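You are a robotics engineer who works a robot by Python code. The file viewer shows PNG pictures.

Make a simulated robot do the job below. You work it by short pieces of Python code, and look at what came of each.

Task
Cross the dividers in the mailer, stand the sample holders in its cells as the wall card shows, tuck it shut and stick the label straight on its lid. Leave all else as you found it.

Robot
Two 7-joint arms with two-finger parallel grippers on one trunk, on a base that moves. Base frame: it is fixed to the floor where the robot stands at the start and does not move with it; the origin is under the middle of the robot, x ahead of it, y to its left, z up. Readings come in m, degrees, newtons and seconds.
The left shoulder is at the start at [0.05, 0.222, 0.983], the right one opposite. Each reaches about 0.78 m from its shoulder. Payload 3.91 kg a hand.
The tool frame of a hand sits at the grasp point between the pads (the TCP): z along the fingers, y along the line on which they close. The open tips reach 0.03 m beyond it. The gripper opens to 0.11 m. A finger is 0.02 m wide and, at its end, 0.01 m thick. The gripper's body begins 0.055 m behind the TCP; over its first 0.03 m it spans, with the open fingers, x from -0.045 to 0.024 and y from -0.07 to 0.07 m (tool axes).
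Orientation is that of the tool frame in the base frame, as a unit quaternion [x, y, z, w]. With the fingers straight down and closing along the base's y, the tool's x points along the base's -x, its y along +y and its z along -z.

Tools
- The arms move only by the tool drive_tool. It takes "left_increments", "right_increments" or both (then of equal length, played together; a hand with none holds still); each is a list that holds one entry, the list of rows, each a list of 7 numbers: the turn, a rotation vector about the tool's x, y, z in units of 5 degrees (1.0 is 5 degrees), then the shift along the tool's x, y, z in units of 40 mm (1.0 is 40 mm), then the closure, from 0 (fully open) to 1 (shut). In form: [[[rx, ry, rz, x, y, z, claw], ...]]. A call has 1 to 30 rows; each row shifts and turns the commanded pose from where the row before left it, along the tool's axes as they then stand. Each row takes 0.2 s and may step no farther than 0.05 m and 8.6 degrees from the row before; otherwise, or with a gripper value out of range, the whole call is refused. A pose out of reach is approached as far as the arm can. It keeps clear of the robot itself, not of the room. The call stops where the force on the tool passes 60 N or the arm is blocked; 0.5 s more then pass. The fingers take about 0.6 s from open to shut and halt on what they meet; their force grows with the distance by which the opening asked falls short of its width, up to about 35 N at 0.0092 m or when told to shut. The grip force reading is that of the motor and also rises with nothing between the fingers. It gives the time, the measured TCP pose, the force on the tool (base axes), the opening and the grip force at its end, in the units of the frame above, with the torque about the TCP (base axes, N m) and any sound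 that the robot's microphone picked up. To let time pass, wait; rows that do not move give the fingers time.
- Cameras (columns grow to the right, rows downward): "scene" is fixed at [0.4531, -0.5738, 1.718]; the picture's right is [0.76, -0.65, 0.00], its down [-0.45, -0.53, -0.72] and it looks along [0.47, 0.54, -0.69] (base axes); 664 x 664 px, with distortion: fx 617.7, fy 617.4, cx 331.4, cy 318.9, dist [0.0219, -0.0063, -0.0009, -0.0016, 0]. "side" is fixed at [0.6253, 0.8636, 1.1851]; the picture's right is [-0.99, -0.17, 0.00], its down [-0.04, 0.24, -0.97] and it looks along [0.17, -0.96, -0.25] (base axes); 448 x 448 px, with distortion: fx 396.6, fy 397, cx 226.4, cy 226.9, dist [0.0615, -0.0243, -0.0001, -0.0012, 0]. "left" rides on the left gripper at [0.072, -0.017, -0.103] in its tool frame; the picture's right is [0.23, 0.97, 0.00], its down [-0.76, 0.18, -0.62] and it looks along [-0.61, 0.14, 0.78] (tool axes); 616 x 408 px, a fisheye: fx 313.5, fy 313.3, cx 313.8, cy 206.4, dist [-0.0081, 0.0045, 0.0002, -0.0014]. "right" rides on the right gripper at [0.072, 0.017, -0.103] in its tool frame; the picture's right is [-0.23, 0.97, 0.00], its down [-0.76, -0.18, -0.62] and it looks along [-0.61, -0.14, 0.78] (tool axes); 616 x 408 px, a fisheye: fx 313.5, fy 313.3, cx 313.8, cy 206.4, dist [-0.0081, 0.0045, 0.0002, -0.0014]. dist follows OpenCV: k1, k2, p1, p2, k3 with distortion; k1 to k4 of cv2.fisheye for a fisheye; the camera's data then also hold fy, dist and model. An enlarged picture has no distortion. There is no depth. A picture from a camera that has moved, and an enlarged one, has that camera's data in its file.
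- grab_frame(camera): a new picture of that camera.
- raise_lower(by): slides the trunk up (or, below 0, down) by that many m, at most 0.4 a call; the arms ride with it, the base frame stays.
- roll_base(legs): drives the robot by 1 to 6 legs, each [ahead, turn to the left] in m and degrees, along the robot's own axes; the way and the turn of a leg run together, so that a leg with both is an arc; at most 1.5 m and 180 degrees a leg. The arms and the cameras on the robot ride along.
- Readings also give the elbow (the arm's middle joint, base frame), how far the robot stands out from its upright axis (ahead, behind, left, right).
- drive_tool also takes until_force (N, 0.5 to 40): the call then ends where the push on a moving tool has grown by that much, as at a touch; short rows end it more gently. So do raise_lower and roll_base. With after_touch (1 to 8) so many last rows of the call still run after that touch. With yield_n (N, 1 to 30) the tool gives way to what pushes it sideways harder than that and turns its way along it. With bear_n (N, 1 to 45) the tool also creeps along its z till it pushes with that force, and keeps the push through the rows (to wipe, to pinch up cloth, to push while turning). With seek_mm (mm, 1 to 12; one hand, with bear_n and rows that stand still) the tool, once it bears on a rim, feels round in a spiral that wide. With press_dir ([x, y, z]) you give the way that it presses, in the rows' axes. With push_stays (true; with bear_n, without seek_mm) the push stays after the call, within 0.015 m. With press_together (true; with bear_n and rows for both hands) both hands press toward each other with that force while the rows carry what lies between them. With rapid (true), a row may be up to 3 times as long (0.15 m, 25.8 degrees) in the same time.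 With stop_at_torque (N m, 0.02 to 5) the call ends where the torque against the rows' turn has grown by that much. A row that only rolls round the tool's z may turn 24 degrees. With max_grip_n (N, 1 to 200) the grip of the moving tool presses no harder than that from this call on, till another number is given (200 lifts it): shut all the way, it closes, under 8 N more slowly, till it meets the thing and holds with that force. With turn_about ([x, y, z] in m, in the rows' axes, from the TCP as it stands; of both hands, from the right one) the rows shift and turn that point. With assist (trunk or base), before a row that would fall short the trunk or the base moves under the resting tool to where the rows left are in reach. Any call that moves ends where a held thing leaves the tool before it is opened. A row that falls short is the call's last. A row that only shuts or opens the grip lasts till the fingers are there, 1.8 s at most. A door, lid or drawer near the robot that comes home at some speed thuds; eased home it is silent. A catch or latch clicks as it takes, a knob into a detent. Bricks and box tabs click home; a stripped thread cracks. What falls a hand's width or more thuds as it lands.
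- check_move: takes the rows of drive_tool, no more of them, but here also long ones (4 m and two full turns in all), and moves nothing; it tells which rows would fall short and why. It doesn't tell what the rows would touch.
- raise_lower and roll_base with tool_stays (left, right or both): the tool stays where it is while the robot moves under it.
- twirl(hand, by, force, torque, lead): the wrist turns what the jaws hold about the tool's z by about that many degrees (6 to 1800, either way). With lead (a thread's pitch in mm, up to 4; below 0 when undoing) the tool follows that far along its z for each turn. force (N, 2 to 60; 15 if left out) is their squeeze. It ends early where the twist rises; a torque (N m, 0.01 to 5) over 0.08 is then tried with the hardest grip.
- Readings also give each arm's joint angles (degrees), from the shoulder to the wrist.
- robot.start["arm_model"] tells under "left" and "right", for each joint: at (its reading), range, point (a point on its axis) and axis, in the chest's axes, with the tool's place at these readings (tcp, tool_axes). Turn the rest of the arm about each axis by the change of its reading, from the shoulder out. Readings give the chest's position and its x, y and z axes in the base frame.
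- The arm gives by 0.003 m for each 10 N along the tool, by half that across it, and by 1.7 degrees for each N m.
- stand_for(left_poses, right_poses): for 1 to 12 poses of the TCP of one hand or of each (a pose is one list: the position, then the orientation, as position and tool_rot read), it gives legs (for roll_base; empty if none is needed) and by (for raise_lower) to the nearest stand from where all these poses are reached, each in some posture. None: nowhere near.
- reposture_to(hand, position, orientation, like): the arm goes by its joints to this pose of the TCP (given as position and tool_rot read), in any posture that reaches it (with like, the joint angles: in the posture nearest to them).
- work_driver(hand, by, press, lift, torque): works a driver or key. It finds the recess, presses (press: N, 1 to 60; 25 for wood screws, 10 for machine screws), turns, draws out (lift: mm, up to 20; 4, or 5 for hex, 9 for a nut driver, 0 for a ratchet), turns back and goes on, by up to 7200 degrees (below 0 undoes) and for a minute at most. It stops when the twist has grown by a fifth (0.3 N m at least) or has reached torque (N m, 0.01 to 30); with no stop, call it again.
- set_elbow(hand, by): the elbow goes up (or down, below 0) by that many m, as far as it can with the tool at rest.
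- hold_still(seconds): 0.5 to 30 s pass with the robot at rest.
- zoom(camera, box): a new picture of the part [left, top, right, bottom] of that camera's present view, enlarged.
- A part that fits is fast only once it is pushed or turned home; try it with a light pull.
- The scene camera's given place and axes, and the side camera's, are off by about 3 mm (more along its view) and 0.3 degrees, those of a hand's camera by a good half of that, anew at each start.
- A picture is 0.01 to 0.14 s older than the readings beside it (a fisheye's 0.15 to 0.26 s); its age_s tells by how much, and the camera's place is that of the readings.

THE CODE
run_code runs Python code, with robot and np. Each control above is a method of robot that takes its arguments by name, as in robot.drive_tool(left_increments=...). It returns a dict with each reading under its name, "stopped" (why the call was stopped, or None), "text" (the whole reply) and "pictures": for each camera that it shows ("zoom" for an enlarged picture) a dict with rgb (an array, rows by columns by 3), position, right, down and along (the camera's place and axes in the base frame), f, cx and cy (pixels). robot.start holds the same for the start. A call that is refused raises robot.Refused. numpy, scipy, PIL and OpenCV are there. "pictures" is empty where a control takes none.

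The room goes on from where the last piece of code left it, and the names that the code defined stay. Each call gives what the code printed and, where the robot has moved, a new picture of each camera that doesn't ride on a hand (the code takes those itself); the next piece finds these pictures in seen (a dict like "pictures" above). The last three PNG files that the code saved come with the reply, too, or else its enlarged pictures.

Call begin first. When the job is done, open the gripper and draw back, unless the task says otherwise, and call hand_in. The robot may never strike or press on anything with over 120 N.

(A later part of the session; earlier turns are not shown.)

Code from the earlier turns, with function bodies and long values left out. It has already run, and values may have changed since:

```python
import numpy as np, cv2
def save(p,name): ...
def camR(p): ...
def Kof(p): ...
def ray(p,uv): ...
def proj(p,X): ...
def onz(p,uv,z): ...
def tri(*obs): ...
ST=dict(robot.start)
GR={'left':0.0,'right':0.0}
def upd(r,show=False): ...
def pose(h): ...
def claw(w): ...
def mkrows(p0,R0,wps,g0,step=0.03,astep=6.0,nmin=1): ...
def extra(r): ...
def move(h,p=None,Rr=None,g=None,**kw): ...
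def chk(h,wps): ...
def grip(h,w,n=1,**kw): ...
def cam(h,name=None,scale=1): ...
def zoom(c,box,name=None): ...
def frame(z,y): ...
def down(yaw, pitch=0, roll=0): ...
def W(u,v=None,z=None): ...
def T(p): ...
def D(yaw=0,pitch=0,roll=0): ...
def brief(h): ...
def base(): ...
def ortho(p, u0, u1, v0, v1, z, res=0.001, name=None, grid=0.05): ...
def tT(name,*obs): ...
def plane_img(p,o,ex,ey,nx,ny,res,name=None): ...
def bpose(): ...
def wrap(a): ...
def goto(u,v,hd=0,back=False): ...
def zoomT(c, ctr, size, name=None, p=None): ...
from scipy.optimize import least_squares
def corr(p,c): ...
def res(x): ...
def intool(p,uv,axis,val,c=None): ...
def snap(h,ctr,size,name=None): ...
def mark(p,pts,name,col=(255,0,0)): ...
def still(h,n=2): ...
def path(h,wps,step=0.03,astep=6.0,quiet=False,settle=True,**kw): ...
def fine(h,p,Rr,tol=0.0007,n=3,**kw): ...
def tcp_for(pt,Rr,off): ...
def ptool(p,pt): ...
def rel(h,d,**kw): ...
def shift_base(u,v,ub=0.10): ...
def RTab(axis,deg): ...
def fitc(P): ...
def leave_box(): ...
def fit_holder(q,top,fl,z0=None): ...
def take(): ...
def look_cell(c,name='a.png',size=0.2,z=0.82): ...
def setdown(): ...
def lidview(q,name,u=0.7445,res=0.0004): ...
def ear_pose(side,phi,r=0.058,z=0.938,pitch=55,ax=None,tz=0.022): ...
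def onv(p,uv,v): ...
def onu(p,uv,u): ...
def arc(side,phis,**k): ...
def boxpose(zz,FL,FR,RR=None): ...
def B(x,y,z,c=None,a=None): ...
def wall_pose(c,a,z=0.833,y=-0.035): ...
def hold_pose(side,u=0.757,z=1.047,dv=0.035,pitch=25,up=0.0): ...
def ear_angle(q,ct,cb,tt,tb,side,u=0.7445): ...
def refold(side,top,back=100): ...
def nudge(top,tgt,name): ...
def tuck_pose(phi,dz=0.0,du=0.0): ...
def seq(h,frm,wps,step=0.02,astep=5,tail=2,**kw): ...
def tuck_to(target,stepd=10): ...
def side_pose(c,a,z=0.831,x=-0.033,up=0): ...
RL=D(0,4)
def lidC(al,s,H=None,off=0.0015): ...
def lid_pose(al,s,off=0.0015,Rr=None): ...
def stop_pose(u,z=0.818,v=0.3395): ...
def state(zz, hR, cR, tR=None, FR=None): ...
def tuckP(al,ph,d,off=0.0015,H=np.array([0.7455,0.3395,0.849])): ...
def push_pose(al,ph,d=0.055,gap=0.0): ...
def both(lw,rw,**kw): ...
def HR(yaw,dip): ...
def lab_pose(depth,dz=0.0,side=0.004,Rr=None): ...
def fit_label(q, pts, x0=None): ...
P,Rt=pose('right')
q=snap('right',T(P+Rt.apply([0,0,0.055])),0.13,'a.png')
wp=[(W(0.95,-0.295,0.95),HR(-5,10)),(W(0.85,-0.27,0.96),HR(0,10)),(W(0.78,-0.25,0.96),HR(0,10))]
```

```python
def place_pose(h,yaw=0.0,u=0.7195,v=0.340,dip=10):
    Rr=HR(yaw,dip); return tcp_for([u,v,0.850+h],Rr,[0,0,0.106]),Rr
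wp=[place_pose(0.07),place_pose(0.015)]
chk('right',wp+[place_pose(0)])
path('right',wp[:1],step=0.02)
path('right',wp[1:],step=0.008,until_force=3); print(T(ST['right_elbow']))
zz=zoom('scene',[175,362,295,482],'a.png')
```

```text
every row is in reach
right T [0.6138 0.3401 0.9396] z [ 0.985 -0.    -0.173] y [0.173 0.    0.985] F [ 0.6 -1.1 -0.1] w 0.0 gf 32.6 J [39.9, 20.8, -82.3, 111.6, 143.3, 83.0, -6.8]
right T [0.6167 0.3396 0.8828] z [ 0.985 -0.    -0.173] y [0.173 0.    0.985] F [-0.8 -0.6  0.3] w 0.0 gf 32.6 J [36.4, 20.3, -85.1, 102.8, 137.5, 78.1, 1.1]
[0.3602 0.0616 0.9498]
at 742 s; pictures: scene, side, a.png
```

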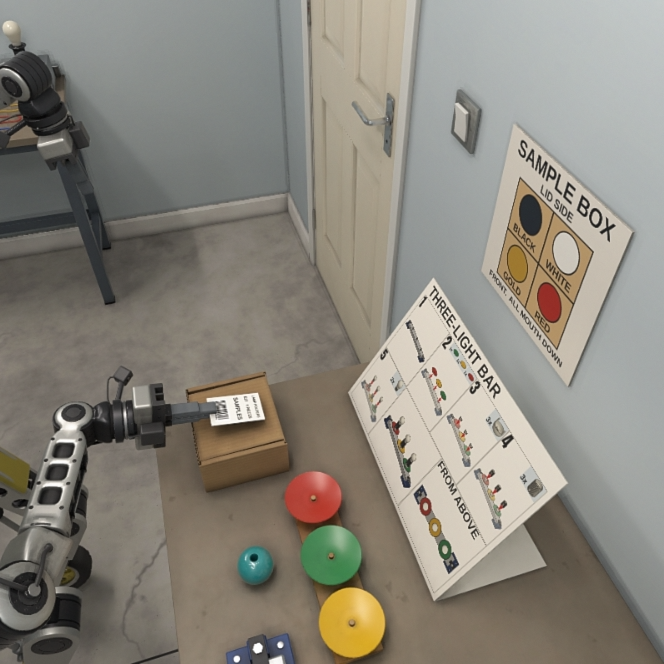

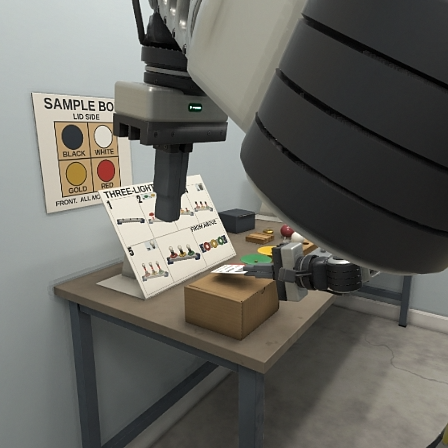

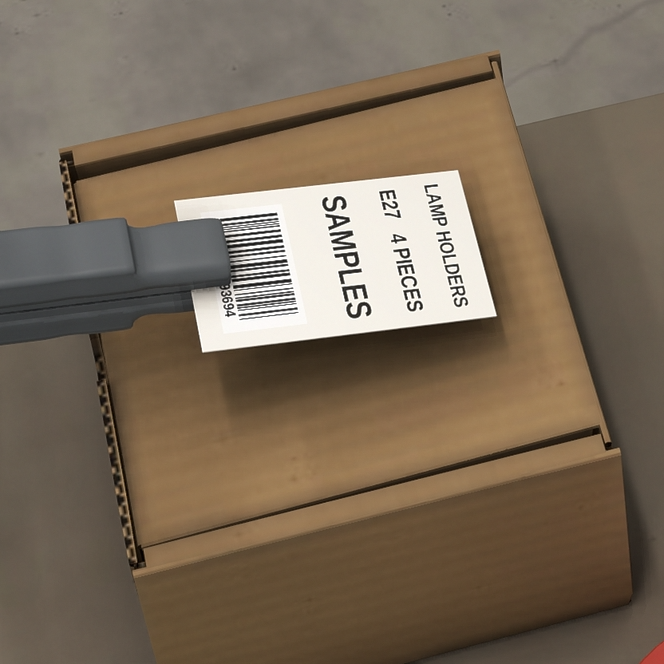

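```python
def fit_label2(q,pts,dip=None):
    def cor(x):
        a=x[3]; b=x[4]; d=np.array([np.cos(a)*np.cos(b),np.sin(a)*np.cos(b),-np.sin(b)]); l=np.array([-np.sin(a),np.cos(a),0]); f=x[:3]
        return np.array([f+0.03*l-0.09*d,f-0.03*l-0.09*d,f+0.03*l,f-0.03*l])
    def f(x):
        o=list((proj(q,W(cor(x)))-np.array(pts)).ravel())
        if dip is not None: o.append((x[4]-np.radians(dip))*200)
        return o
    s=least_squares(f,[0.72,0.34,0.865,0,np.radians(10)],x_scale=[.001,.001,.001,.01,.01])
    print('far edge',s.x[:3],'yaw',np.degrees(s.x[3]).round(2),'dip',np.degrees(s.x[4]).round(2),'res',s.fun.round(1)); return s.x
pts=[(174,201),(202,352),(457,170),(497,317)]
fit_label2(zz,pts); fit_label2(zz,pts,10)
far=T(onz(zz,pts[2:],0.865)); d=far[0]-far[1]; print(far,'far edge yaw',np.degrees(np.arctan2(-d[0],d[1])))
rim=T(onz(zz,[(59,150),(133,573),(499,51),(621,450)],0.847)); print(rim)
for a,b in((0,1),(2,3)): d=rim[a]-rim[b]; print('rim yaw',np.degrees(np.arctan2(-d[0],d[1])))
for a,b in((2,0),(3,1)): d=rim[a]-rim[b]; print('side yaw',np.degrees(np.arctan2(d[1],d[0])))
print('centre',rim.mean(0))
```

```text
far edge [0.7233 0.3364 0.8641] yaw -0.23 dip 10.17 res [-0.5 -0.2  0.3  0.2  0.5  0.5 -0.3 -0.5]
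far edge [0.7233 0.3366 0.8639] yaw -0.29 dip 10.05 res [-0.4 -0.1  0.2  0.3  0.6  0.4 -0.4 -0.6  0.2]
[[0.7232 0.3659 0.865 ]
 [0.7232 0.3055 0.865 ]] far edge yaw -0.060311147793890185
[[0.6014 0.4264 0.847 ]
 [0.6023 0.2588 0.847 ]
 [0.7489 0.4272 0.847 ]
 [0.7502 0.2595 0.847 ]]
rim yaw 0.3152195745656995
rim yaw 0.45292474778848024
side yaw 0.2931986611618749
side yaw 0.3012552724611835
centre [0.6757 0.343  0.847 ]
at 742 s; pictures: none, as the robot has not moved
```

```python
cur=place_pose(0.015); nx=place_pose(0.007,yaw=0.5,u=0.7172,v=0.346)
seq('right',cur,[nx],step=0.003); brief('right'); cur=nx
def pin_pose(u,v,z): return tcp_for([u,v,z],RL,[0,0,0.03]),RL
wp=[(W(0.62,0.52,1.06),D(0,8)),pin_pose(0.712,0.343,0.96),pin_pose(0.711,0.343,0.895)]
chk('left',wp+[pin_pose(0.711,0.343,0.845)])
path('left',wp,step=0.025)
q=snap('left',[0.675,0.343,0.85],0.2,'a.png')
ortho(q,0.58,0.78,0.24,0.44,0.85,0.00025,'b.png',grid=0.02);
zd=zoom('side',[180,245,290,335],'c.png')
```

```text
right T [0.6141 0.3458 0.8745] z [ 0.985  0.008 -0.171] y [0.171 0.001 0.985] F [0.4 0.1 0.7] w 0.0 gf 32.6 J [35.8, 19.4, -85.6, 101.0, 136.5, 77.3, 2.1]
every row is in reach
left T [0.7095 0.3413 0.9237] z [ 0.071  0.003 -0.997] y [0.001 1.    0.003] F [-1.4 -0.7 -0.1] w 0.0 gf 26.9 J [78.3, -0.2, -81.0, 50.9, 71.8, -87.3, 53.6]
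at 748 s; pictures: scene, side, a.png, b.png, c.png
```

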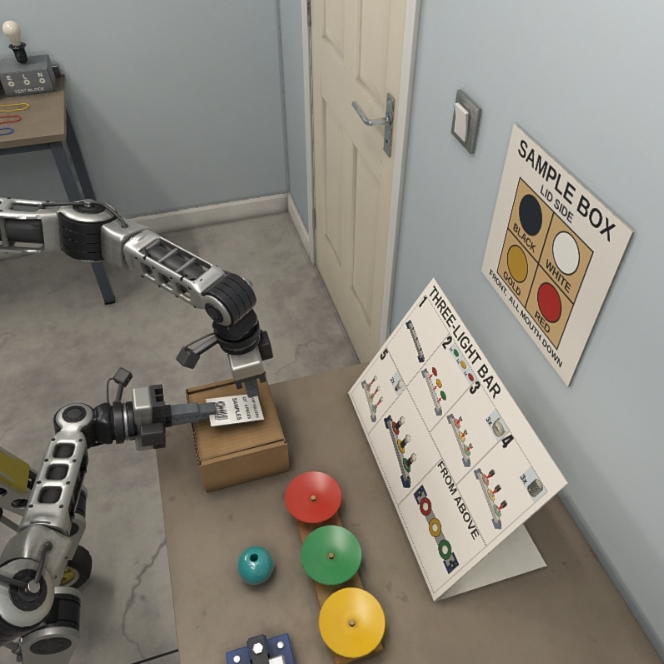

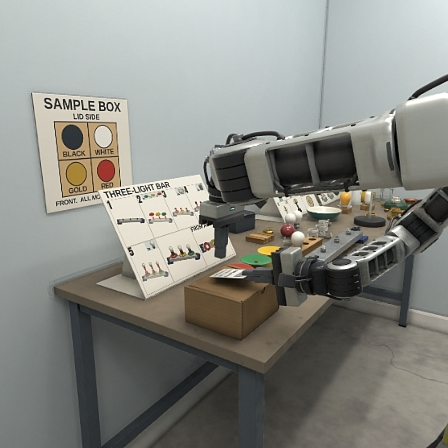

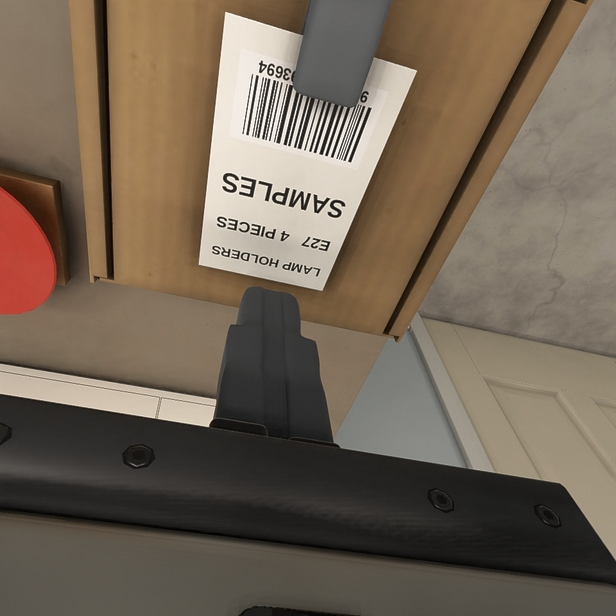

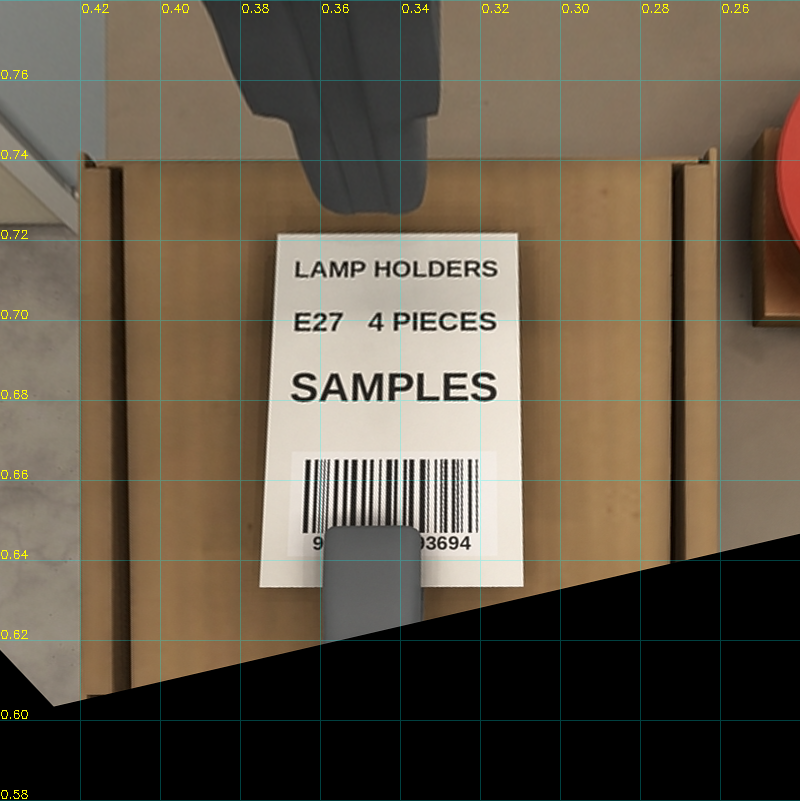

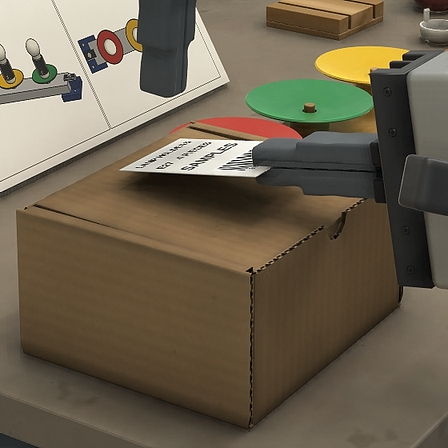

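```python
nx=place_pose(0.0,yaw=0.8,u=0.7172,v=0.346)
rows=mkrows(cur[0],cur[1],[nx],GR['right'],0.001,5)
r=upd(robot.drive_tool(right_increments=[rows],until_force=2.0)); brief('right'); print(ST['right_torque']); cur=nx
zd=zoom('side',[195,255,275,315],'a.png')
move('left',*pin_pose(0.7125,0.341,0.857),step=0.008,until_force=2)
zd=zoom('side',[195,255,275,315],'b.png')
zz=zoom('scene',[175,362,295,482],'c.png')
```

```text
right T [0.6164 0.3428 0.8656] z [ 0.985  0.006 -0.173] y [0.173 0.001 0.985] F [ 0.2  0.3 -0.3] w 0.0 gf 32.8 J [35.2, 19.2, -85.8, 99.2, 135.5, 76.4, 3.5]
[-0.02, 0.0, -0.01]
left T [0.7094 0.3422 0.8859] z [ 0.07  -0.003 -0.998] y [-0.001  1.    -0.003] F [-0.7  0.  -0.6] w 0.0 gf 26.7 J [76.2, -1.0, -84.6, 47.8, 73.0, -82.2, 52.5]
at 752 s; pictures: scene, side, a.png, b.png, c.png
```

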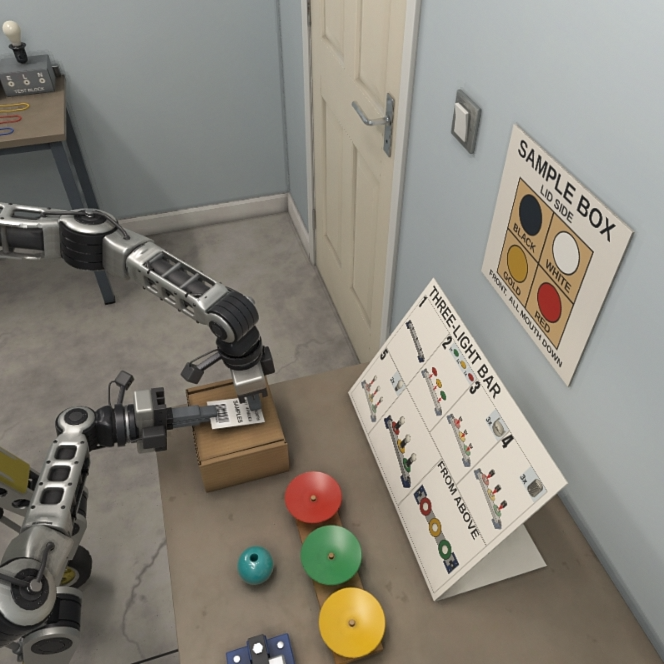

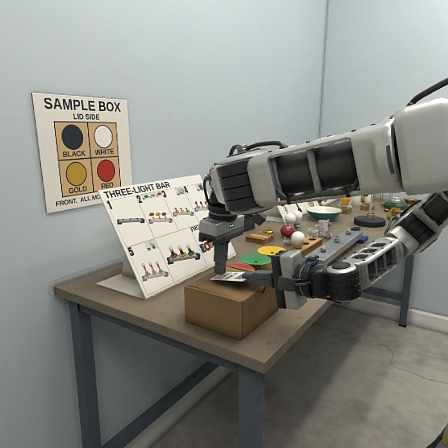

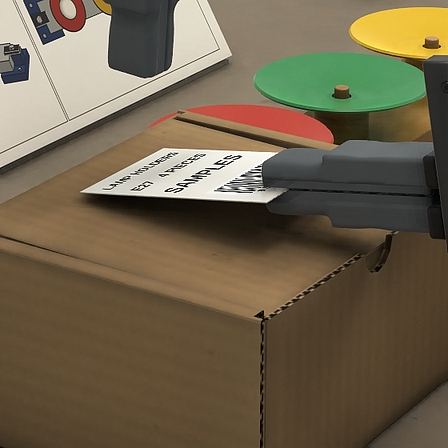

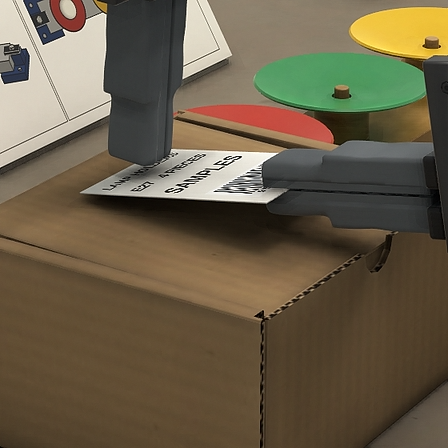

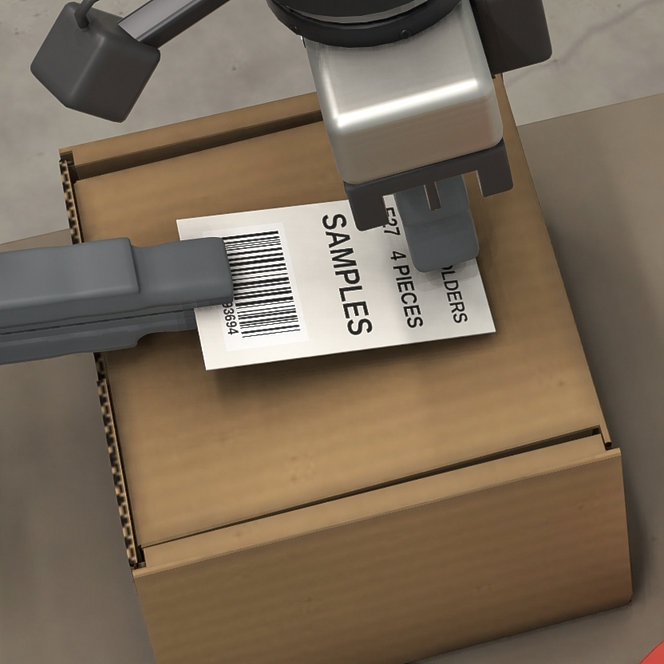

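```python
brief('left'); brief('right')
zoom('scene',[175,362,295,482],'a.png')
zoom('side',[170,225,300,335],'b.png')
```

```text
left T [0.7094 0.3422 0.8859] z [ 0.07  -0.003 -0.998] y [-0.001  1.    -0.003] F [-0.7  0.  -0.6] w 0.0 gf 26.7 J [76.2, -1.0, -84.6, 47.8, 73.0, -82.2, 52.5]
right T [0.6163 0.3429 0.8656] z [ 0.985  0.008 -0.171] y [0.171 0.001 0.985] F [-0.6  0.7  0.2] w 0.0 gf 32.9 J [36.2, 19.3, -86.8, 99.7, 136.4, 77.2, 3.8]
at 752 s; pictures: a.png, b.png
```

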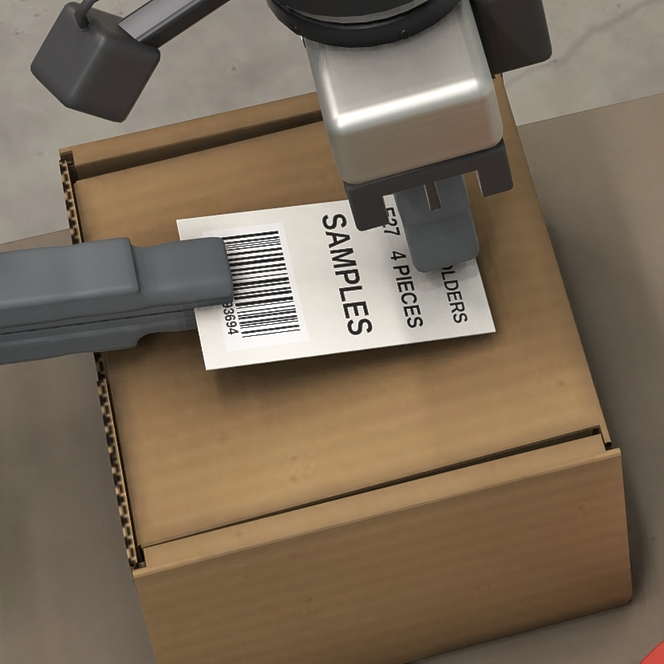

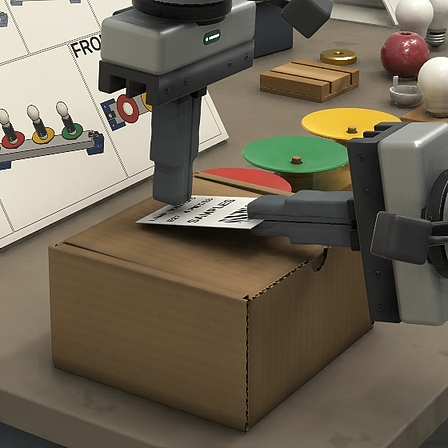

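```python
r=rel('right',[0,0,-0.003],step=0.001,until_force=1.5)
still('right',3); brief('right')
zoom('side',[200,255,270,300],'b.png')
zoom('scene',[195,385,275,445],'a.png')
```

```text
right T [0.6158 0.3441 0.8638] z [ 0.986  0.006 -0.169] y [0.169 0.    0.986] F [-0.1 -0.5  0.5] w 0.0 gf 32.9 J [35.9, 19.2, -86.9, 99.0, 135.8, 76.9, 4.4]
right T [0.6156 0.3441 0.8637] z [ 0.986  0.006 -0.169] y [0.169 0.    0.986] F [ 0.8 -1.1  0.9] w 0.0 gf 33.1 J [35.9, 19.2, -86.9, 99.0, 135.7, 76.9, 4.4]
at 754 s; pictures: scene, side, b.png, a.png
```

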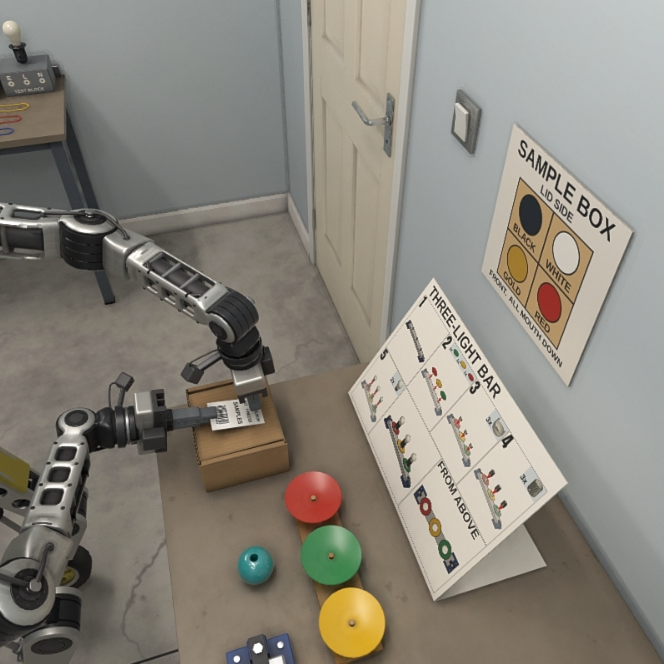

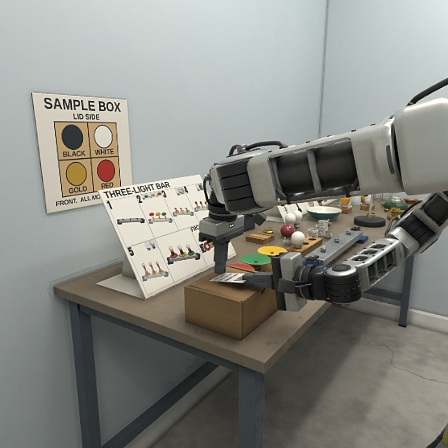

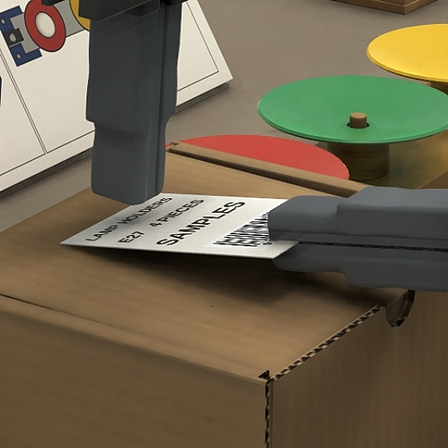

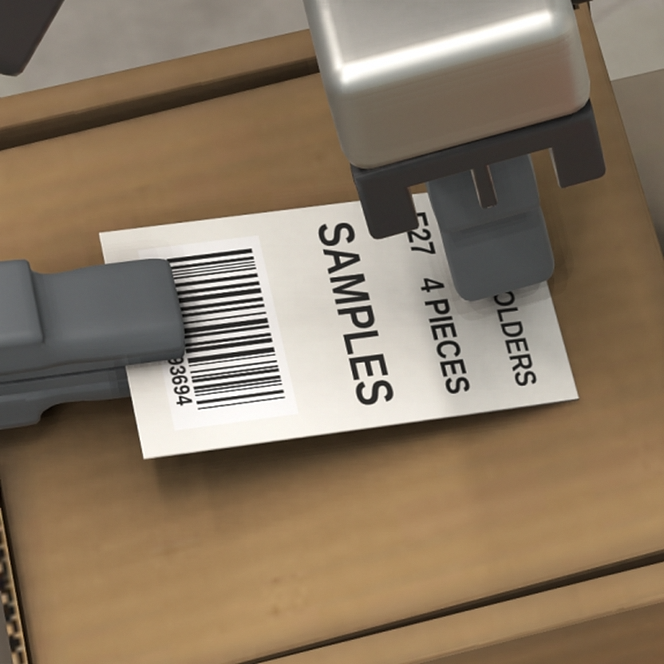

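```python
q=snap('left',[0.67,0.343,0.848],0.24,'a.png')
ortho(q,0.59,0.76,0.245,0.44,0.848,0.0003,'b.png',0.01)
```

```text
at 754 s; pictures: a.png, b.png
```

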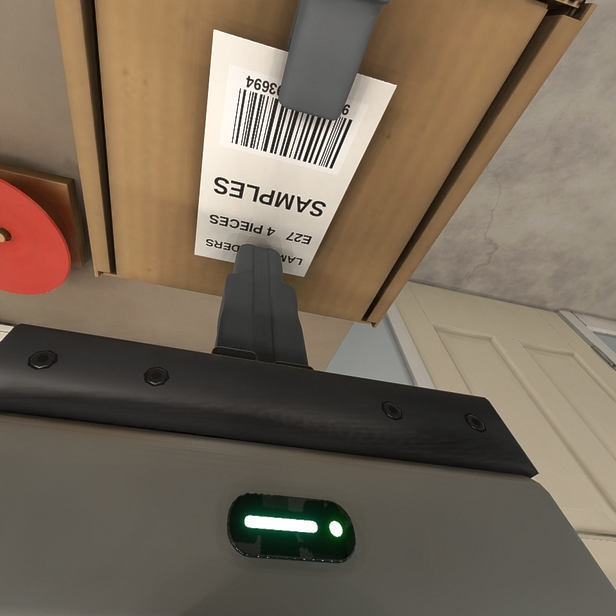

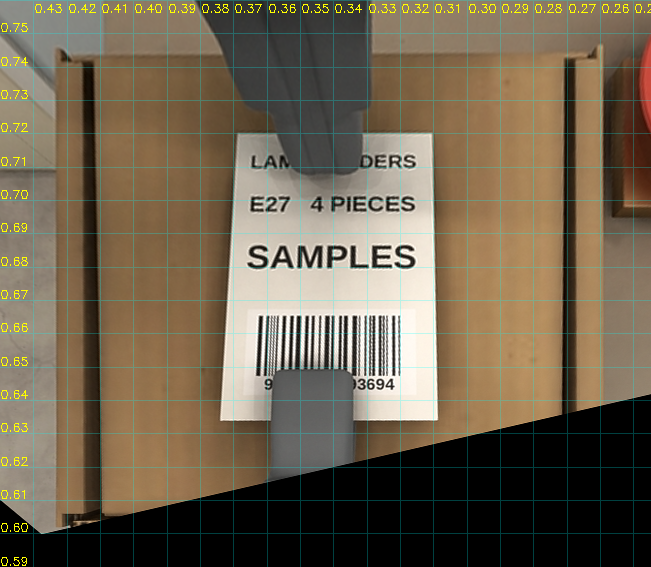

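```python
p,Rr=pin_pose(0.7165,0.344,0.855)
move('left',p,Rr,step=0.004)
r=rel('left',[0,0,-0.010],step=0.001,until_force=1.5)
still('left',3); brief('left'); brief('right')
zoom('side',[200,255,270,300],'b.png')
zoom('scene',[195,385,275,445],'a.png')
```

```text
left T [0.7161 0.3446 0.8853] z [ 0.071 -0.005 -0.997] y [-0.001  1.    -0.005] F [-0.  -0.2  0. ] w 0.0 gf 27.2 J [76.2, -1.7, -84.4, 45.5, 73.1, -81.8, 50.8]
STOPPED: stopped in row 9 (left hand): the force on the tool changed by as much as was asked; the commanded pose now lies on the row's line, as far along as the tool got
left T [0.7153 0.3438 0.8787] z [ 0.07  -0.003 -0.998] y [-0.001  1.    -0.003] F [ 0.9 -0.3 -0.1] w 0.0 gf 26.6 J [75.5, -2.0, -84.6, 44.8, 72.6, -81.2, 50.6]
left T [0.7153 0.3438 0.8787] z [ 0.07  -0.003 -0.998] y [-0.001  1.    -0.003] F [ 0.4 -0.6  0.7] w 0.0 gf 26.4 J [75.5, -2.0, -84.6, 44.8, 72.6, -81.2, 50.6]
right T [0.6156 0.3441 0.8637] z [ 0.985  0.008 -0.171] y [0.171 0.001 0.985] F [ 0.2 -0.1  0.9] w 0.0 gf 32.5 J [35.9, 19.2, -86.9, 99.0, 135.7, 76.9, 4.4]
at 758 s; pictures: scene, side, b.png, a.png
```

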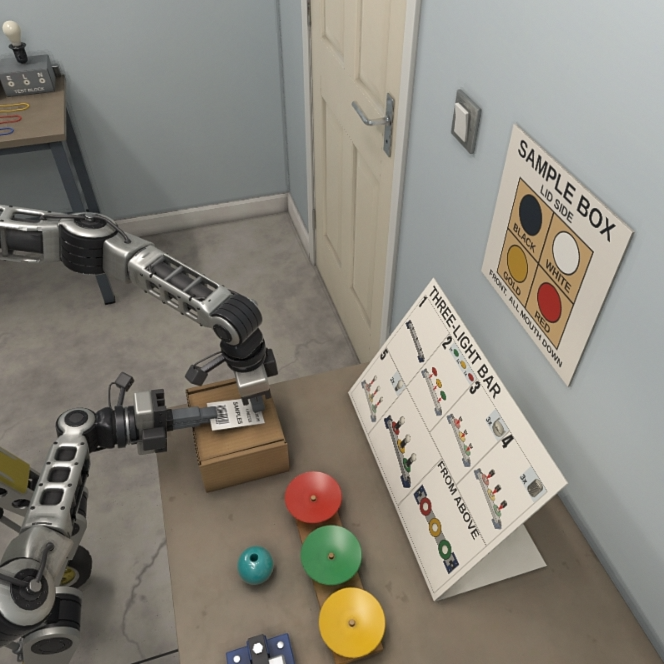

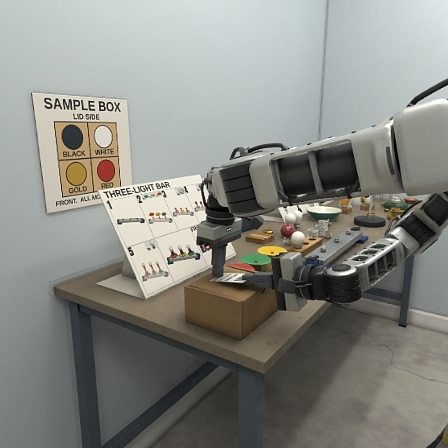

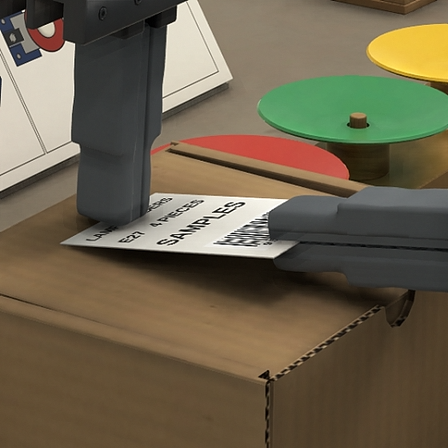

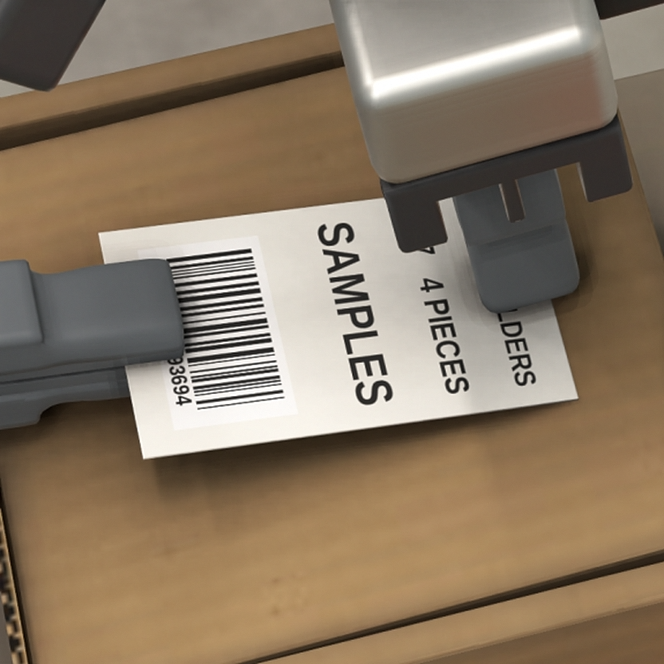

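```python
r=upd(robot.drive_tool(left_increments=[[[0,0,0,0,0,0,GR['left']]]*6],bear_n=2.5,push_stays=True))
print(extra(r)); brief('left'); brief('right')
zoom('side',[200,255,270,300],'b.png')
zoom('scene',[195,385,275,445],'a.png')
```

```text
left T [0.7153 0.3439 0.8785] z [ 0.07  -0.003 -0.998] y [-0.001  1.    -0.003] F [1.2 0.1 2.3] w 0.0 gf 26.6 J [75.5, -2.1, -84.5, 44.7, 72.6, -81.2, 50.6]
right T [0.6156 0.3441 0.8637] z [ 0.986  0.006 -0.169] y [0.169 0.    0.986] F [-0.3  0.2  0. ] w 0.0 gf 33.0 J [35.9, 19.2, -86.9, 99.0, 135.8, 76.9, 4.4]
at 759 s; pictures: scene, side, b.png, a.png
```

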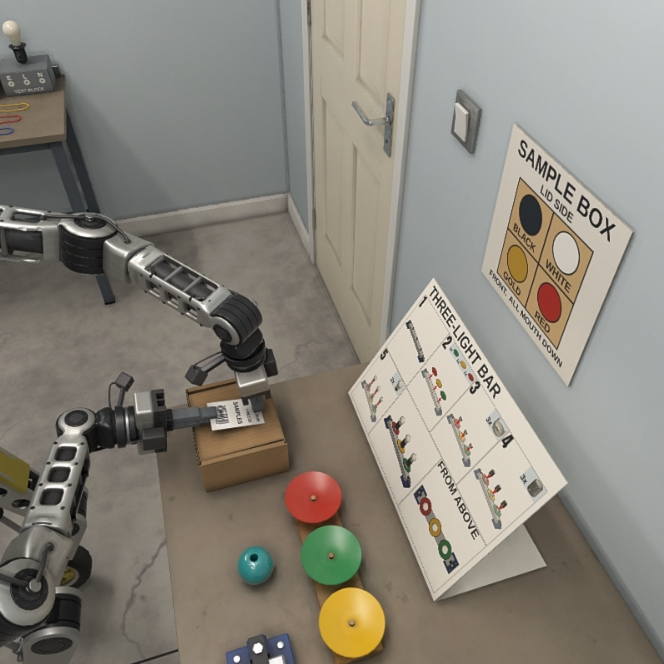

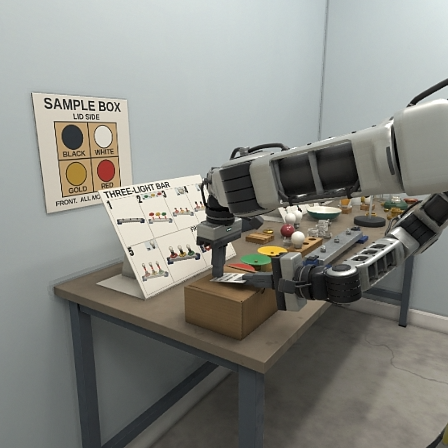

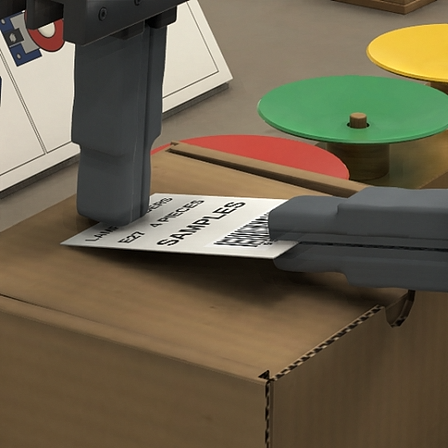

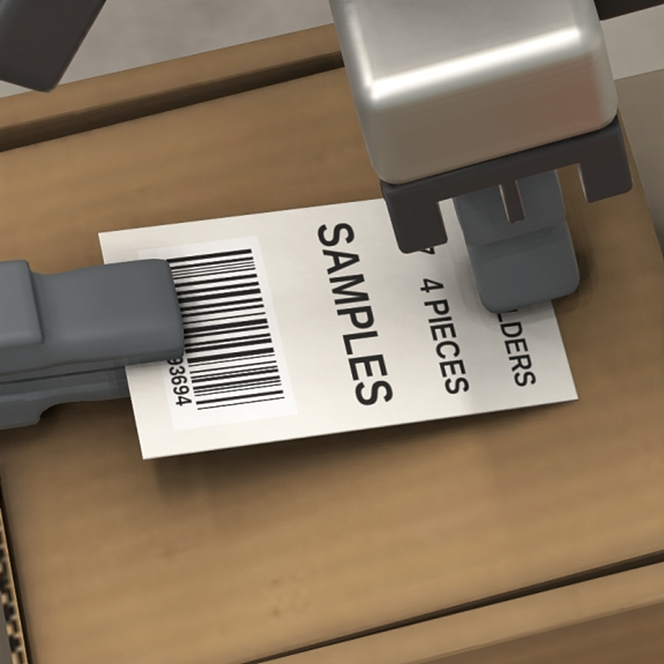

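```python
grip('right',0.005)
still('right',2); brief('left'); brief('right')
zoom('side',[200,255,270,300],'b.png')
zoom('scene',[195,385,275,445],'a.png')
```

```text
right T [0.616  0.3446 0.8634] z [ 0.986  0.007 -0.168] y [ 0.168 -0.001  0.986] F [ 0.3 -0.1  0.2] w 0.0041 gf 0.2 J [35.9, 19.0, -86.9, 98.7, 135.6, 76.8, 4.6]
left T [0.7151 0.344  0.8782] z [ 0.07  -0.003 -0.998] y [-0.001  1.    -0.003] F [ 0.9 -0.8  2.2] w 0.0 gf 26.5 J [75.4, -2.0, -84.5, 44.8, 72.5, -81.1, 50.6]
right T [0.6161 0.3446 0.8635] z [ 0.986  0.007 -0.168] y [ 0.168 -0.001  0.986] F [-0.9  0.3 -0.2] w 0.0041 gf 0.4 J [35.9, 19.0, -86.9, 98.7, 135.6, 76.8, 4.6]
at 761 s; pictures: scene, side, b.png, a.png
```

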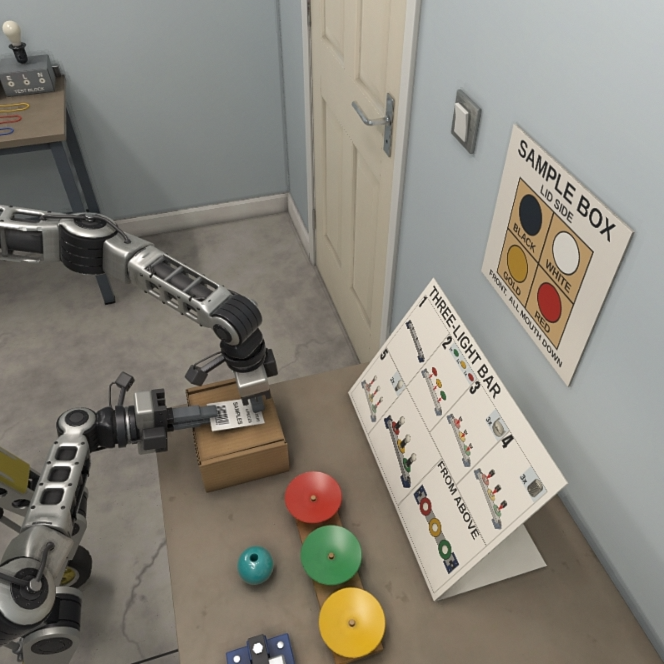

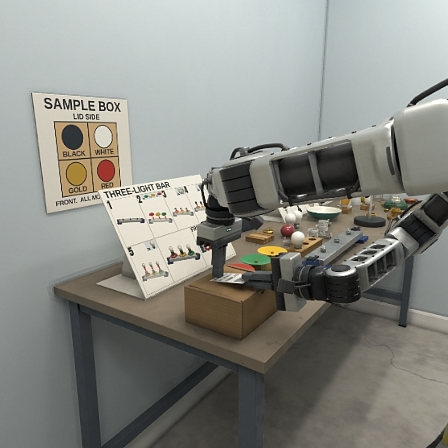

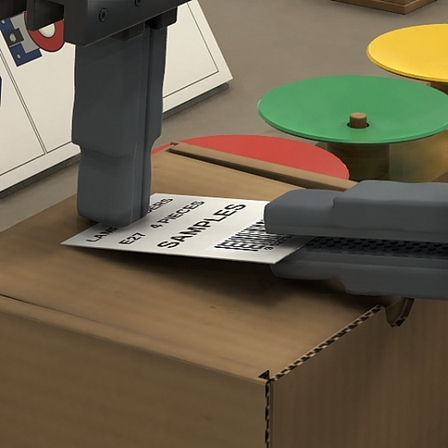

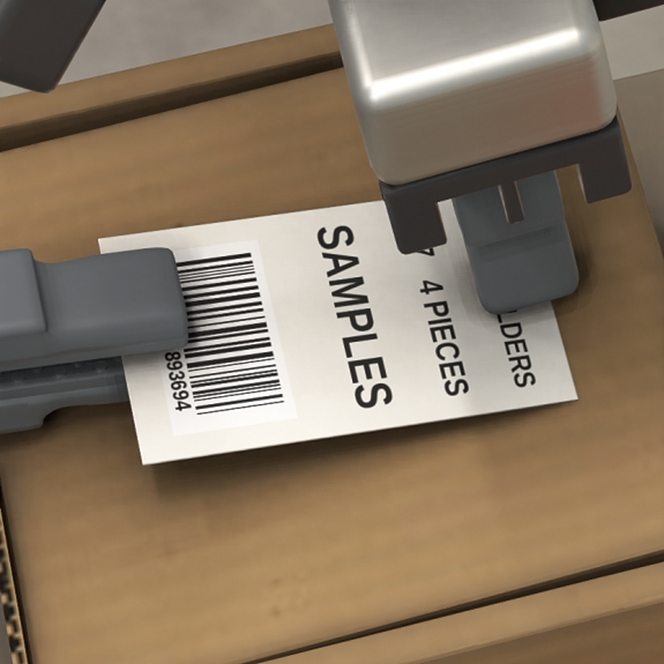

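```python
g=GR['right']
rows=[[0,0,0,0,0,-0.05,g]]*14+[[0,0,0,0,0,0,g]]*2
r=upd(robot.drive_tool(right_increments=[rows])); print(extra(r))
brief('left'); brief('right')
zoom('side',[200,255,270,300],'b.png')
zoom('scene',[195,385,275,445],'a.png')
q=snap('left',[0.67,0.343,0.848],0.24)
ortho(q,0.59,0.76,0.245,0.44,0.846,0.0003,'c.png',0.01)
```

```text
left T [0.7161 0.3436 0.8762] z [ 0.07  -0.003 -0.998] y [-0.001  1.    -0.003] F [-0.3  1.4  3. ] w 0.0 gf 26.5 J [75.2, -2.4, -84.6, 44.0, 72.5, -80.8, 50.2]
right T [0.5879 0.344  0.8674] z [ 0.986  0.007 -0.168] y [ 0.168 -0.001  0.986] F [ 0.4 -0.1 -0.1] w 0.004 gf 0.0 J [33.4, 20.4, -87.7, 103.9, 133.4, 80.2, 2.6]
at 764 s; pictures: scene, side, b.png, a.png, c.png
```

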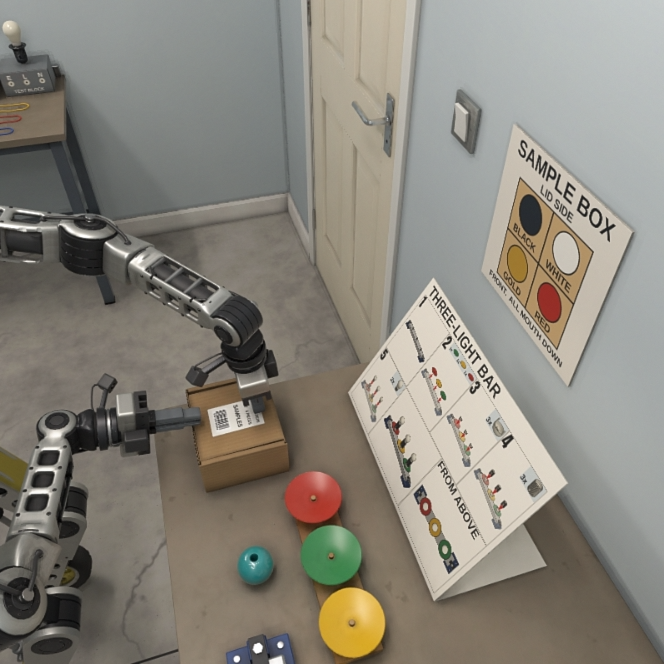

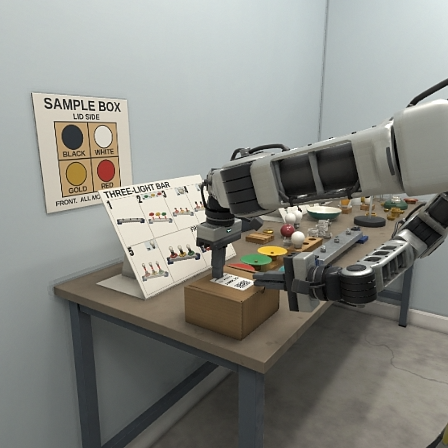

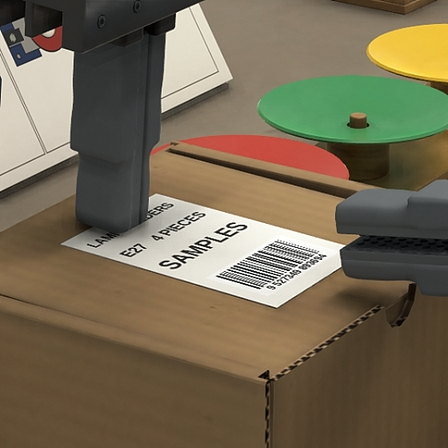

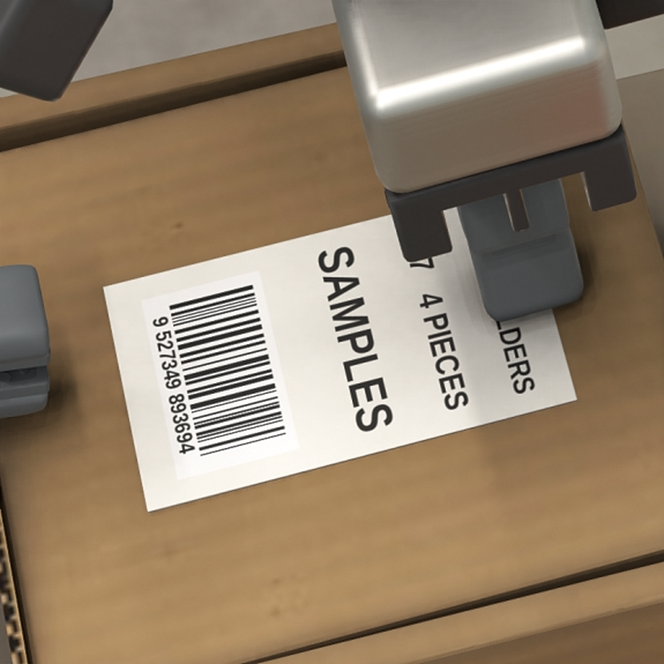

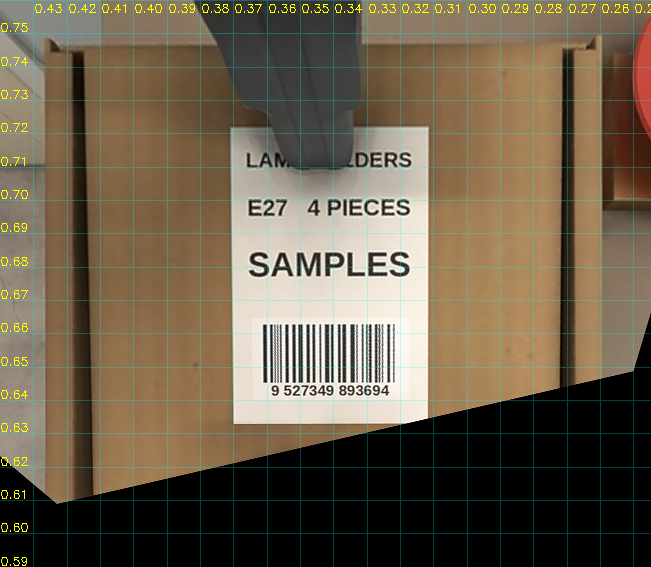

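```python
def bear(h,n,rows=5,**kw):
    r=upd(robot.drive_tool(**{h+'_increments':[[[0,0,0,0,0,0,GR[h]]]*rows]},bear_n=n,**kw)); e=extra(r)
    if e: print('  >',e)
    brief(h); return r
r=bear('left',6)
print(r['text'])
zoom('side',[180,245,290,335],'b.png')
zoom('scene',[175,362,295,482],'a.png')
```

```text
left T [0.7161 0.3436 0.876 ] z [ 0.07  -0.003 -0.998] y [-0.001  1.    -0.003] F [-0.4  0.2  5.7] w 0.0 gf 26.2 J [75.2, -2.5, -84.5, 43.8, 72.4, -80.8, 50.1]
t: 765.4
left_position: [0.794, 0.0199, 0.876]
left_tool_rot: [0.209, 0.977, -0.009, 0.034]
left_wrist_force: [-0.3, 0.3, 5.7]
left_mean force: [-0.03, 0.44, 5.29]
left_torque: [0.04, 0.01, 0.03]
left_grip_width: 0.0
left_finger_force: 26.2
left_joint angles: [75.2, -2.5, -84.5, 43.8, 72.4, -80.8, 50.1]
left_elbow: [0.6866, 0.2928, 1.1053]
right_position: [0.677, 0.0731, 0.8676]
right_tool_rot: [0.641, 0.416, 0.352, 0.54]
right_wrist_force: [0.3, -0.7, -0.7]
right_mean force: [0.13, -0.03, -0.05]
right_torque: [0.01, 0.04, 0.02]
right_grip_width: 0.004
right_finger_force: 0.0
right_joint angles: [33.4, 20.4, -87.7, 103.9, 133.4, 80.3, 2.6]
right_elbow: [0.3402, -0.086, 0.9413]
left joints allow a turn about the tool's z of: [220.0, -120.0]
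trunk travel left (down, up): [-0.418, 0.064]
robot x, y, heading: [0.2979, 0.2827, -27.4]
stands out: [0.603, 0.293, 0.293, 0.359]
chest position: [0.2979, 0.283, 1.1769]
chest axes: [[0.8869, -0.462, 0.0006], [0.462, 0.8869, -0.0001], [-0.0005, 0.0003, 1.0]]
at 765 s; pictures: scene, side, b.png, a.png
```

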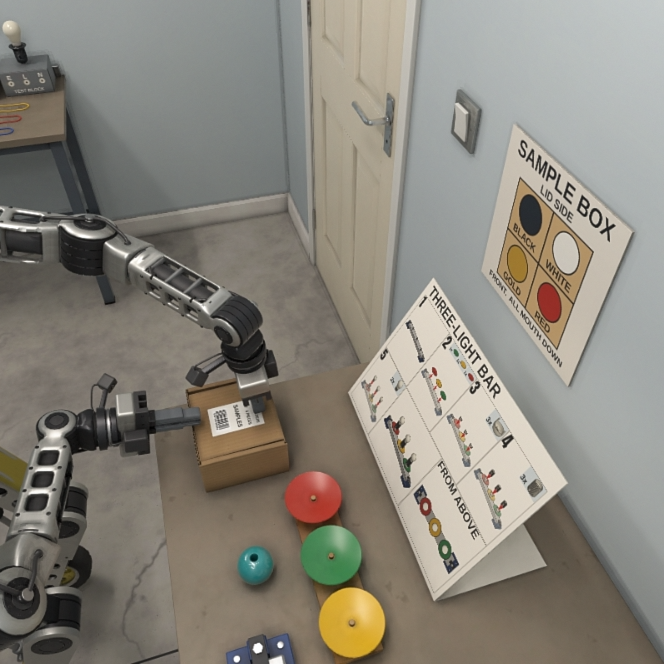

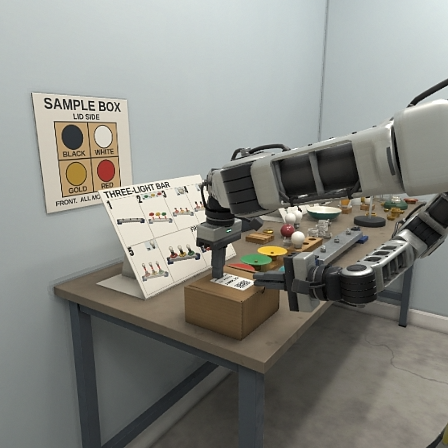

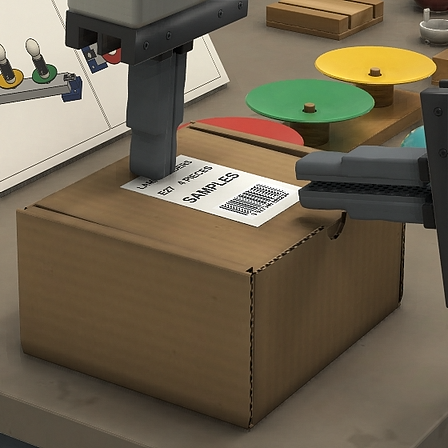

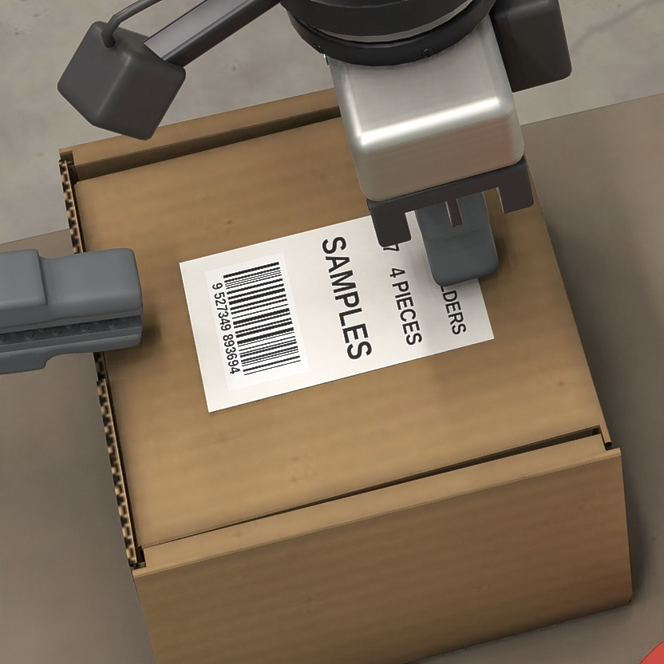

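```python
rel('left',[0,0,0.012],step=0.004)
p,Rr=pose('right')
wps=[(W(np.array([0.560,0.344,0.880])),Rr,None),(W(np.array([0.555,0.25,0.93])),Rr,None),(W(np.array([0.555,0.12,0.98])),Rr,None)]
chk('right',wps)
```

```text
left T [0.7162 0.3441 0.8845] z [ 0.07  -0.003 -0.998] y [-0.001  1.    -0.003] F [ 0.1 -0.9  1.5] w 0.0 gf 26.6 J [76.0, -1.8, -84.0, 45.4, 72.5, -82.0, 50.8]
every row is in reach
at 767 s; pictures: scene, side
```

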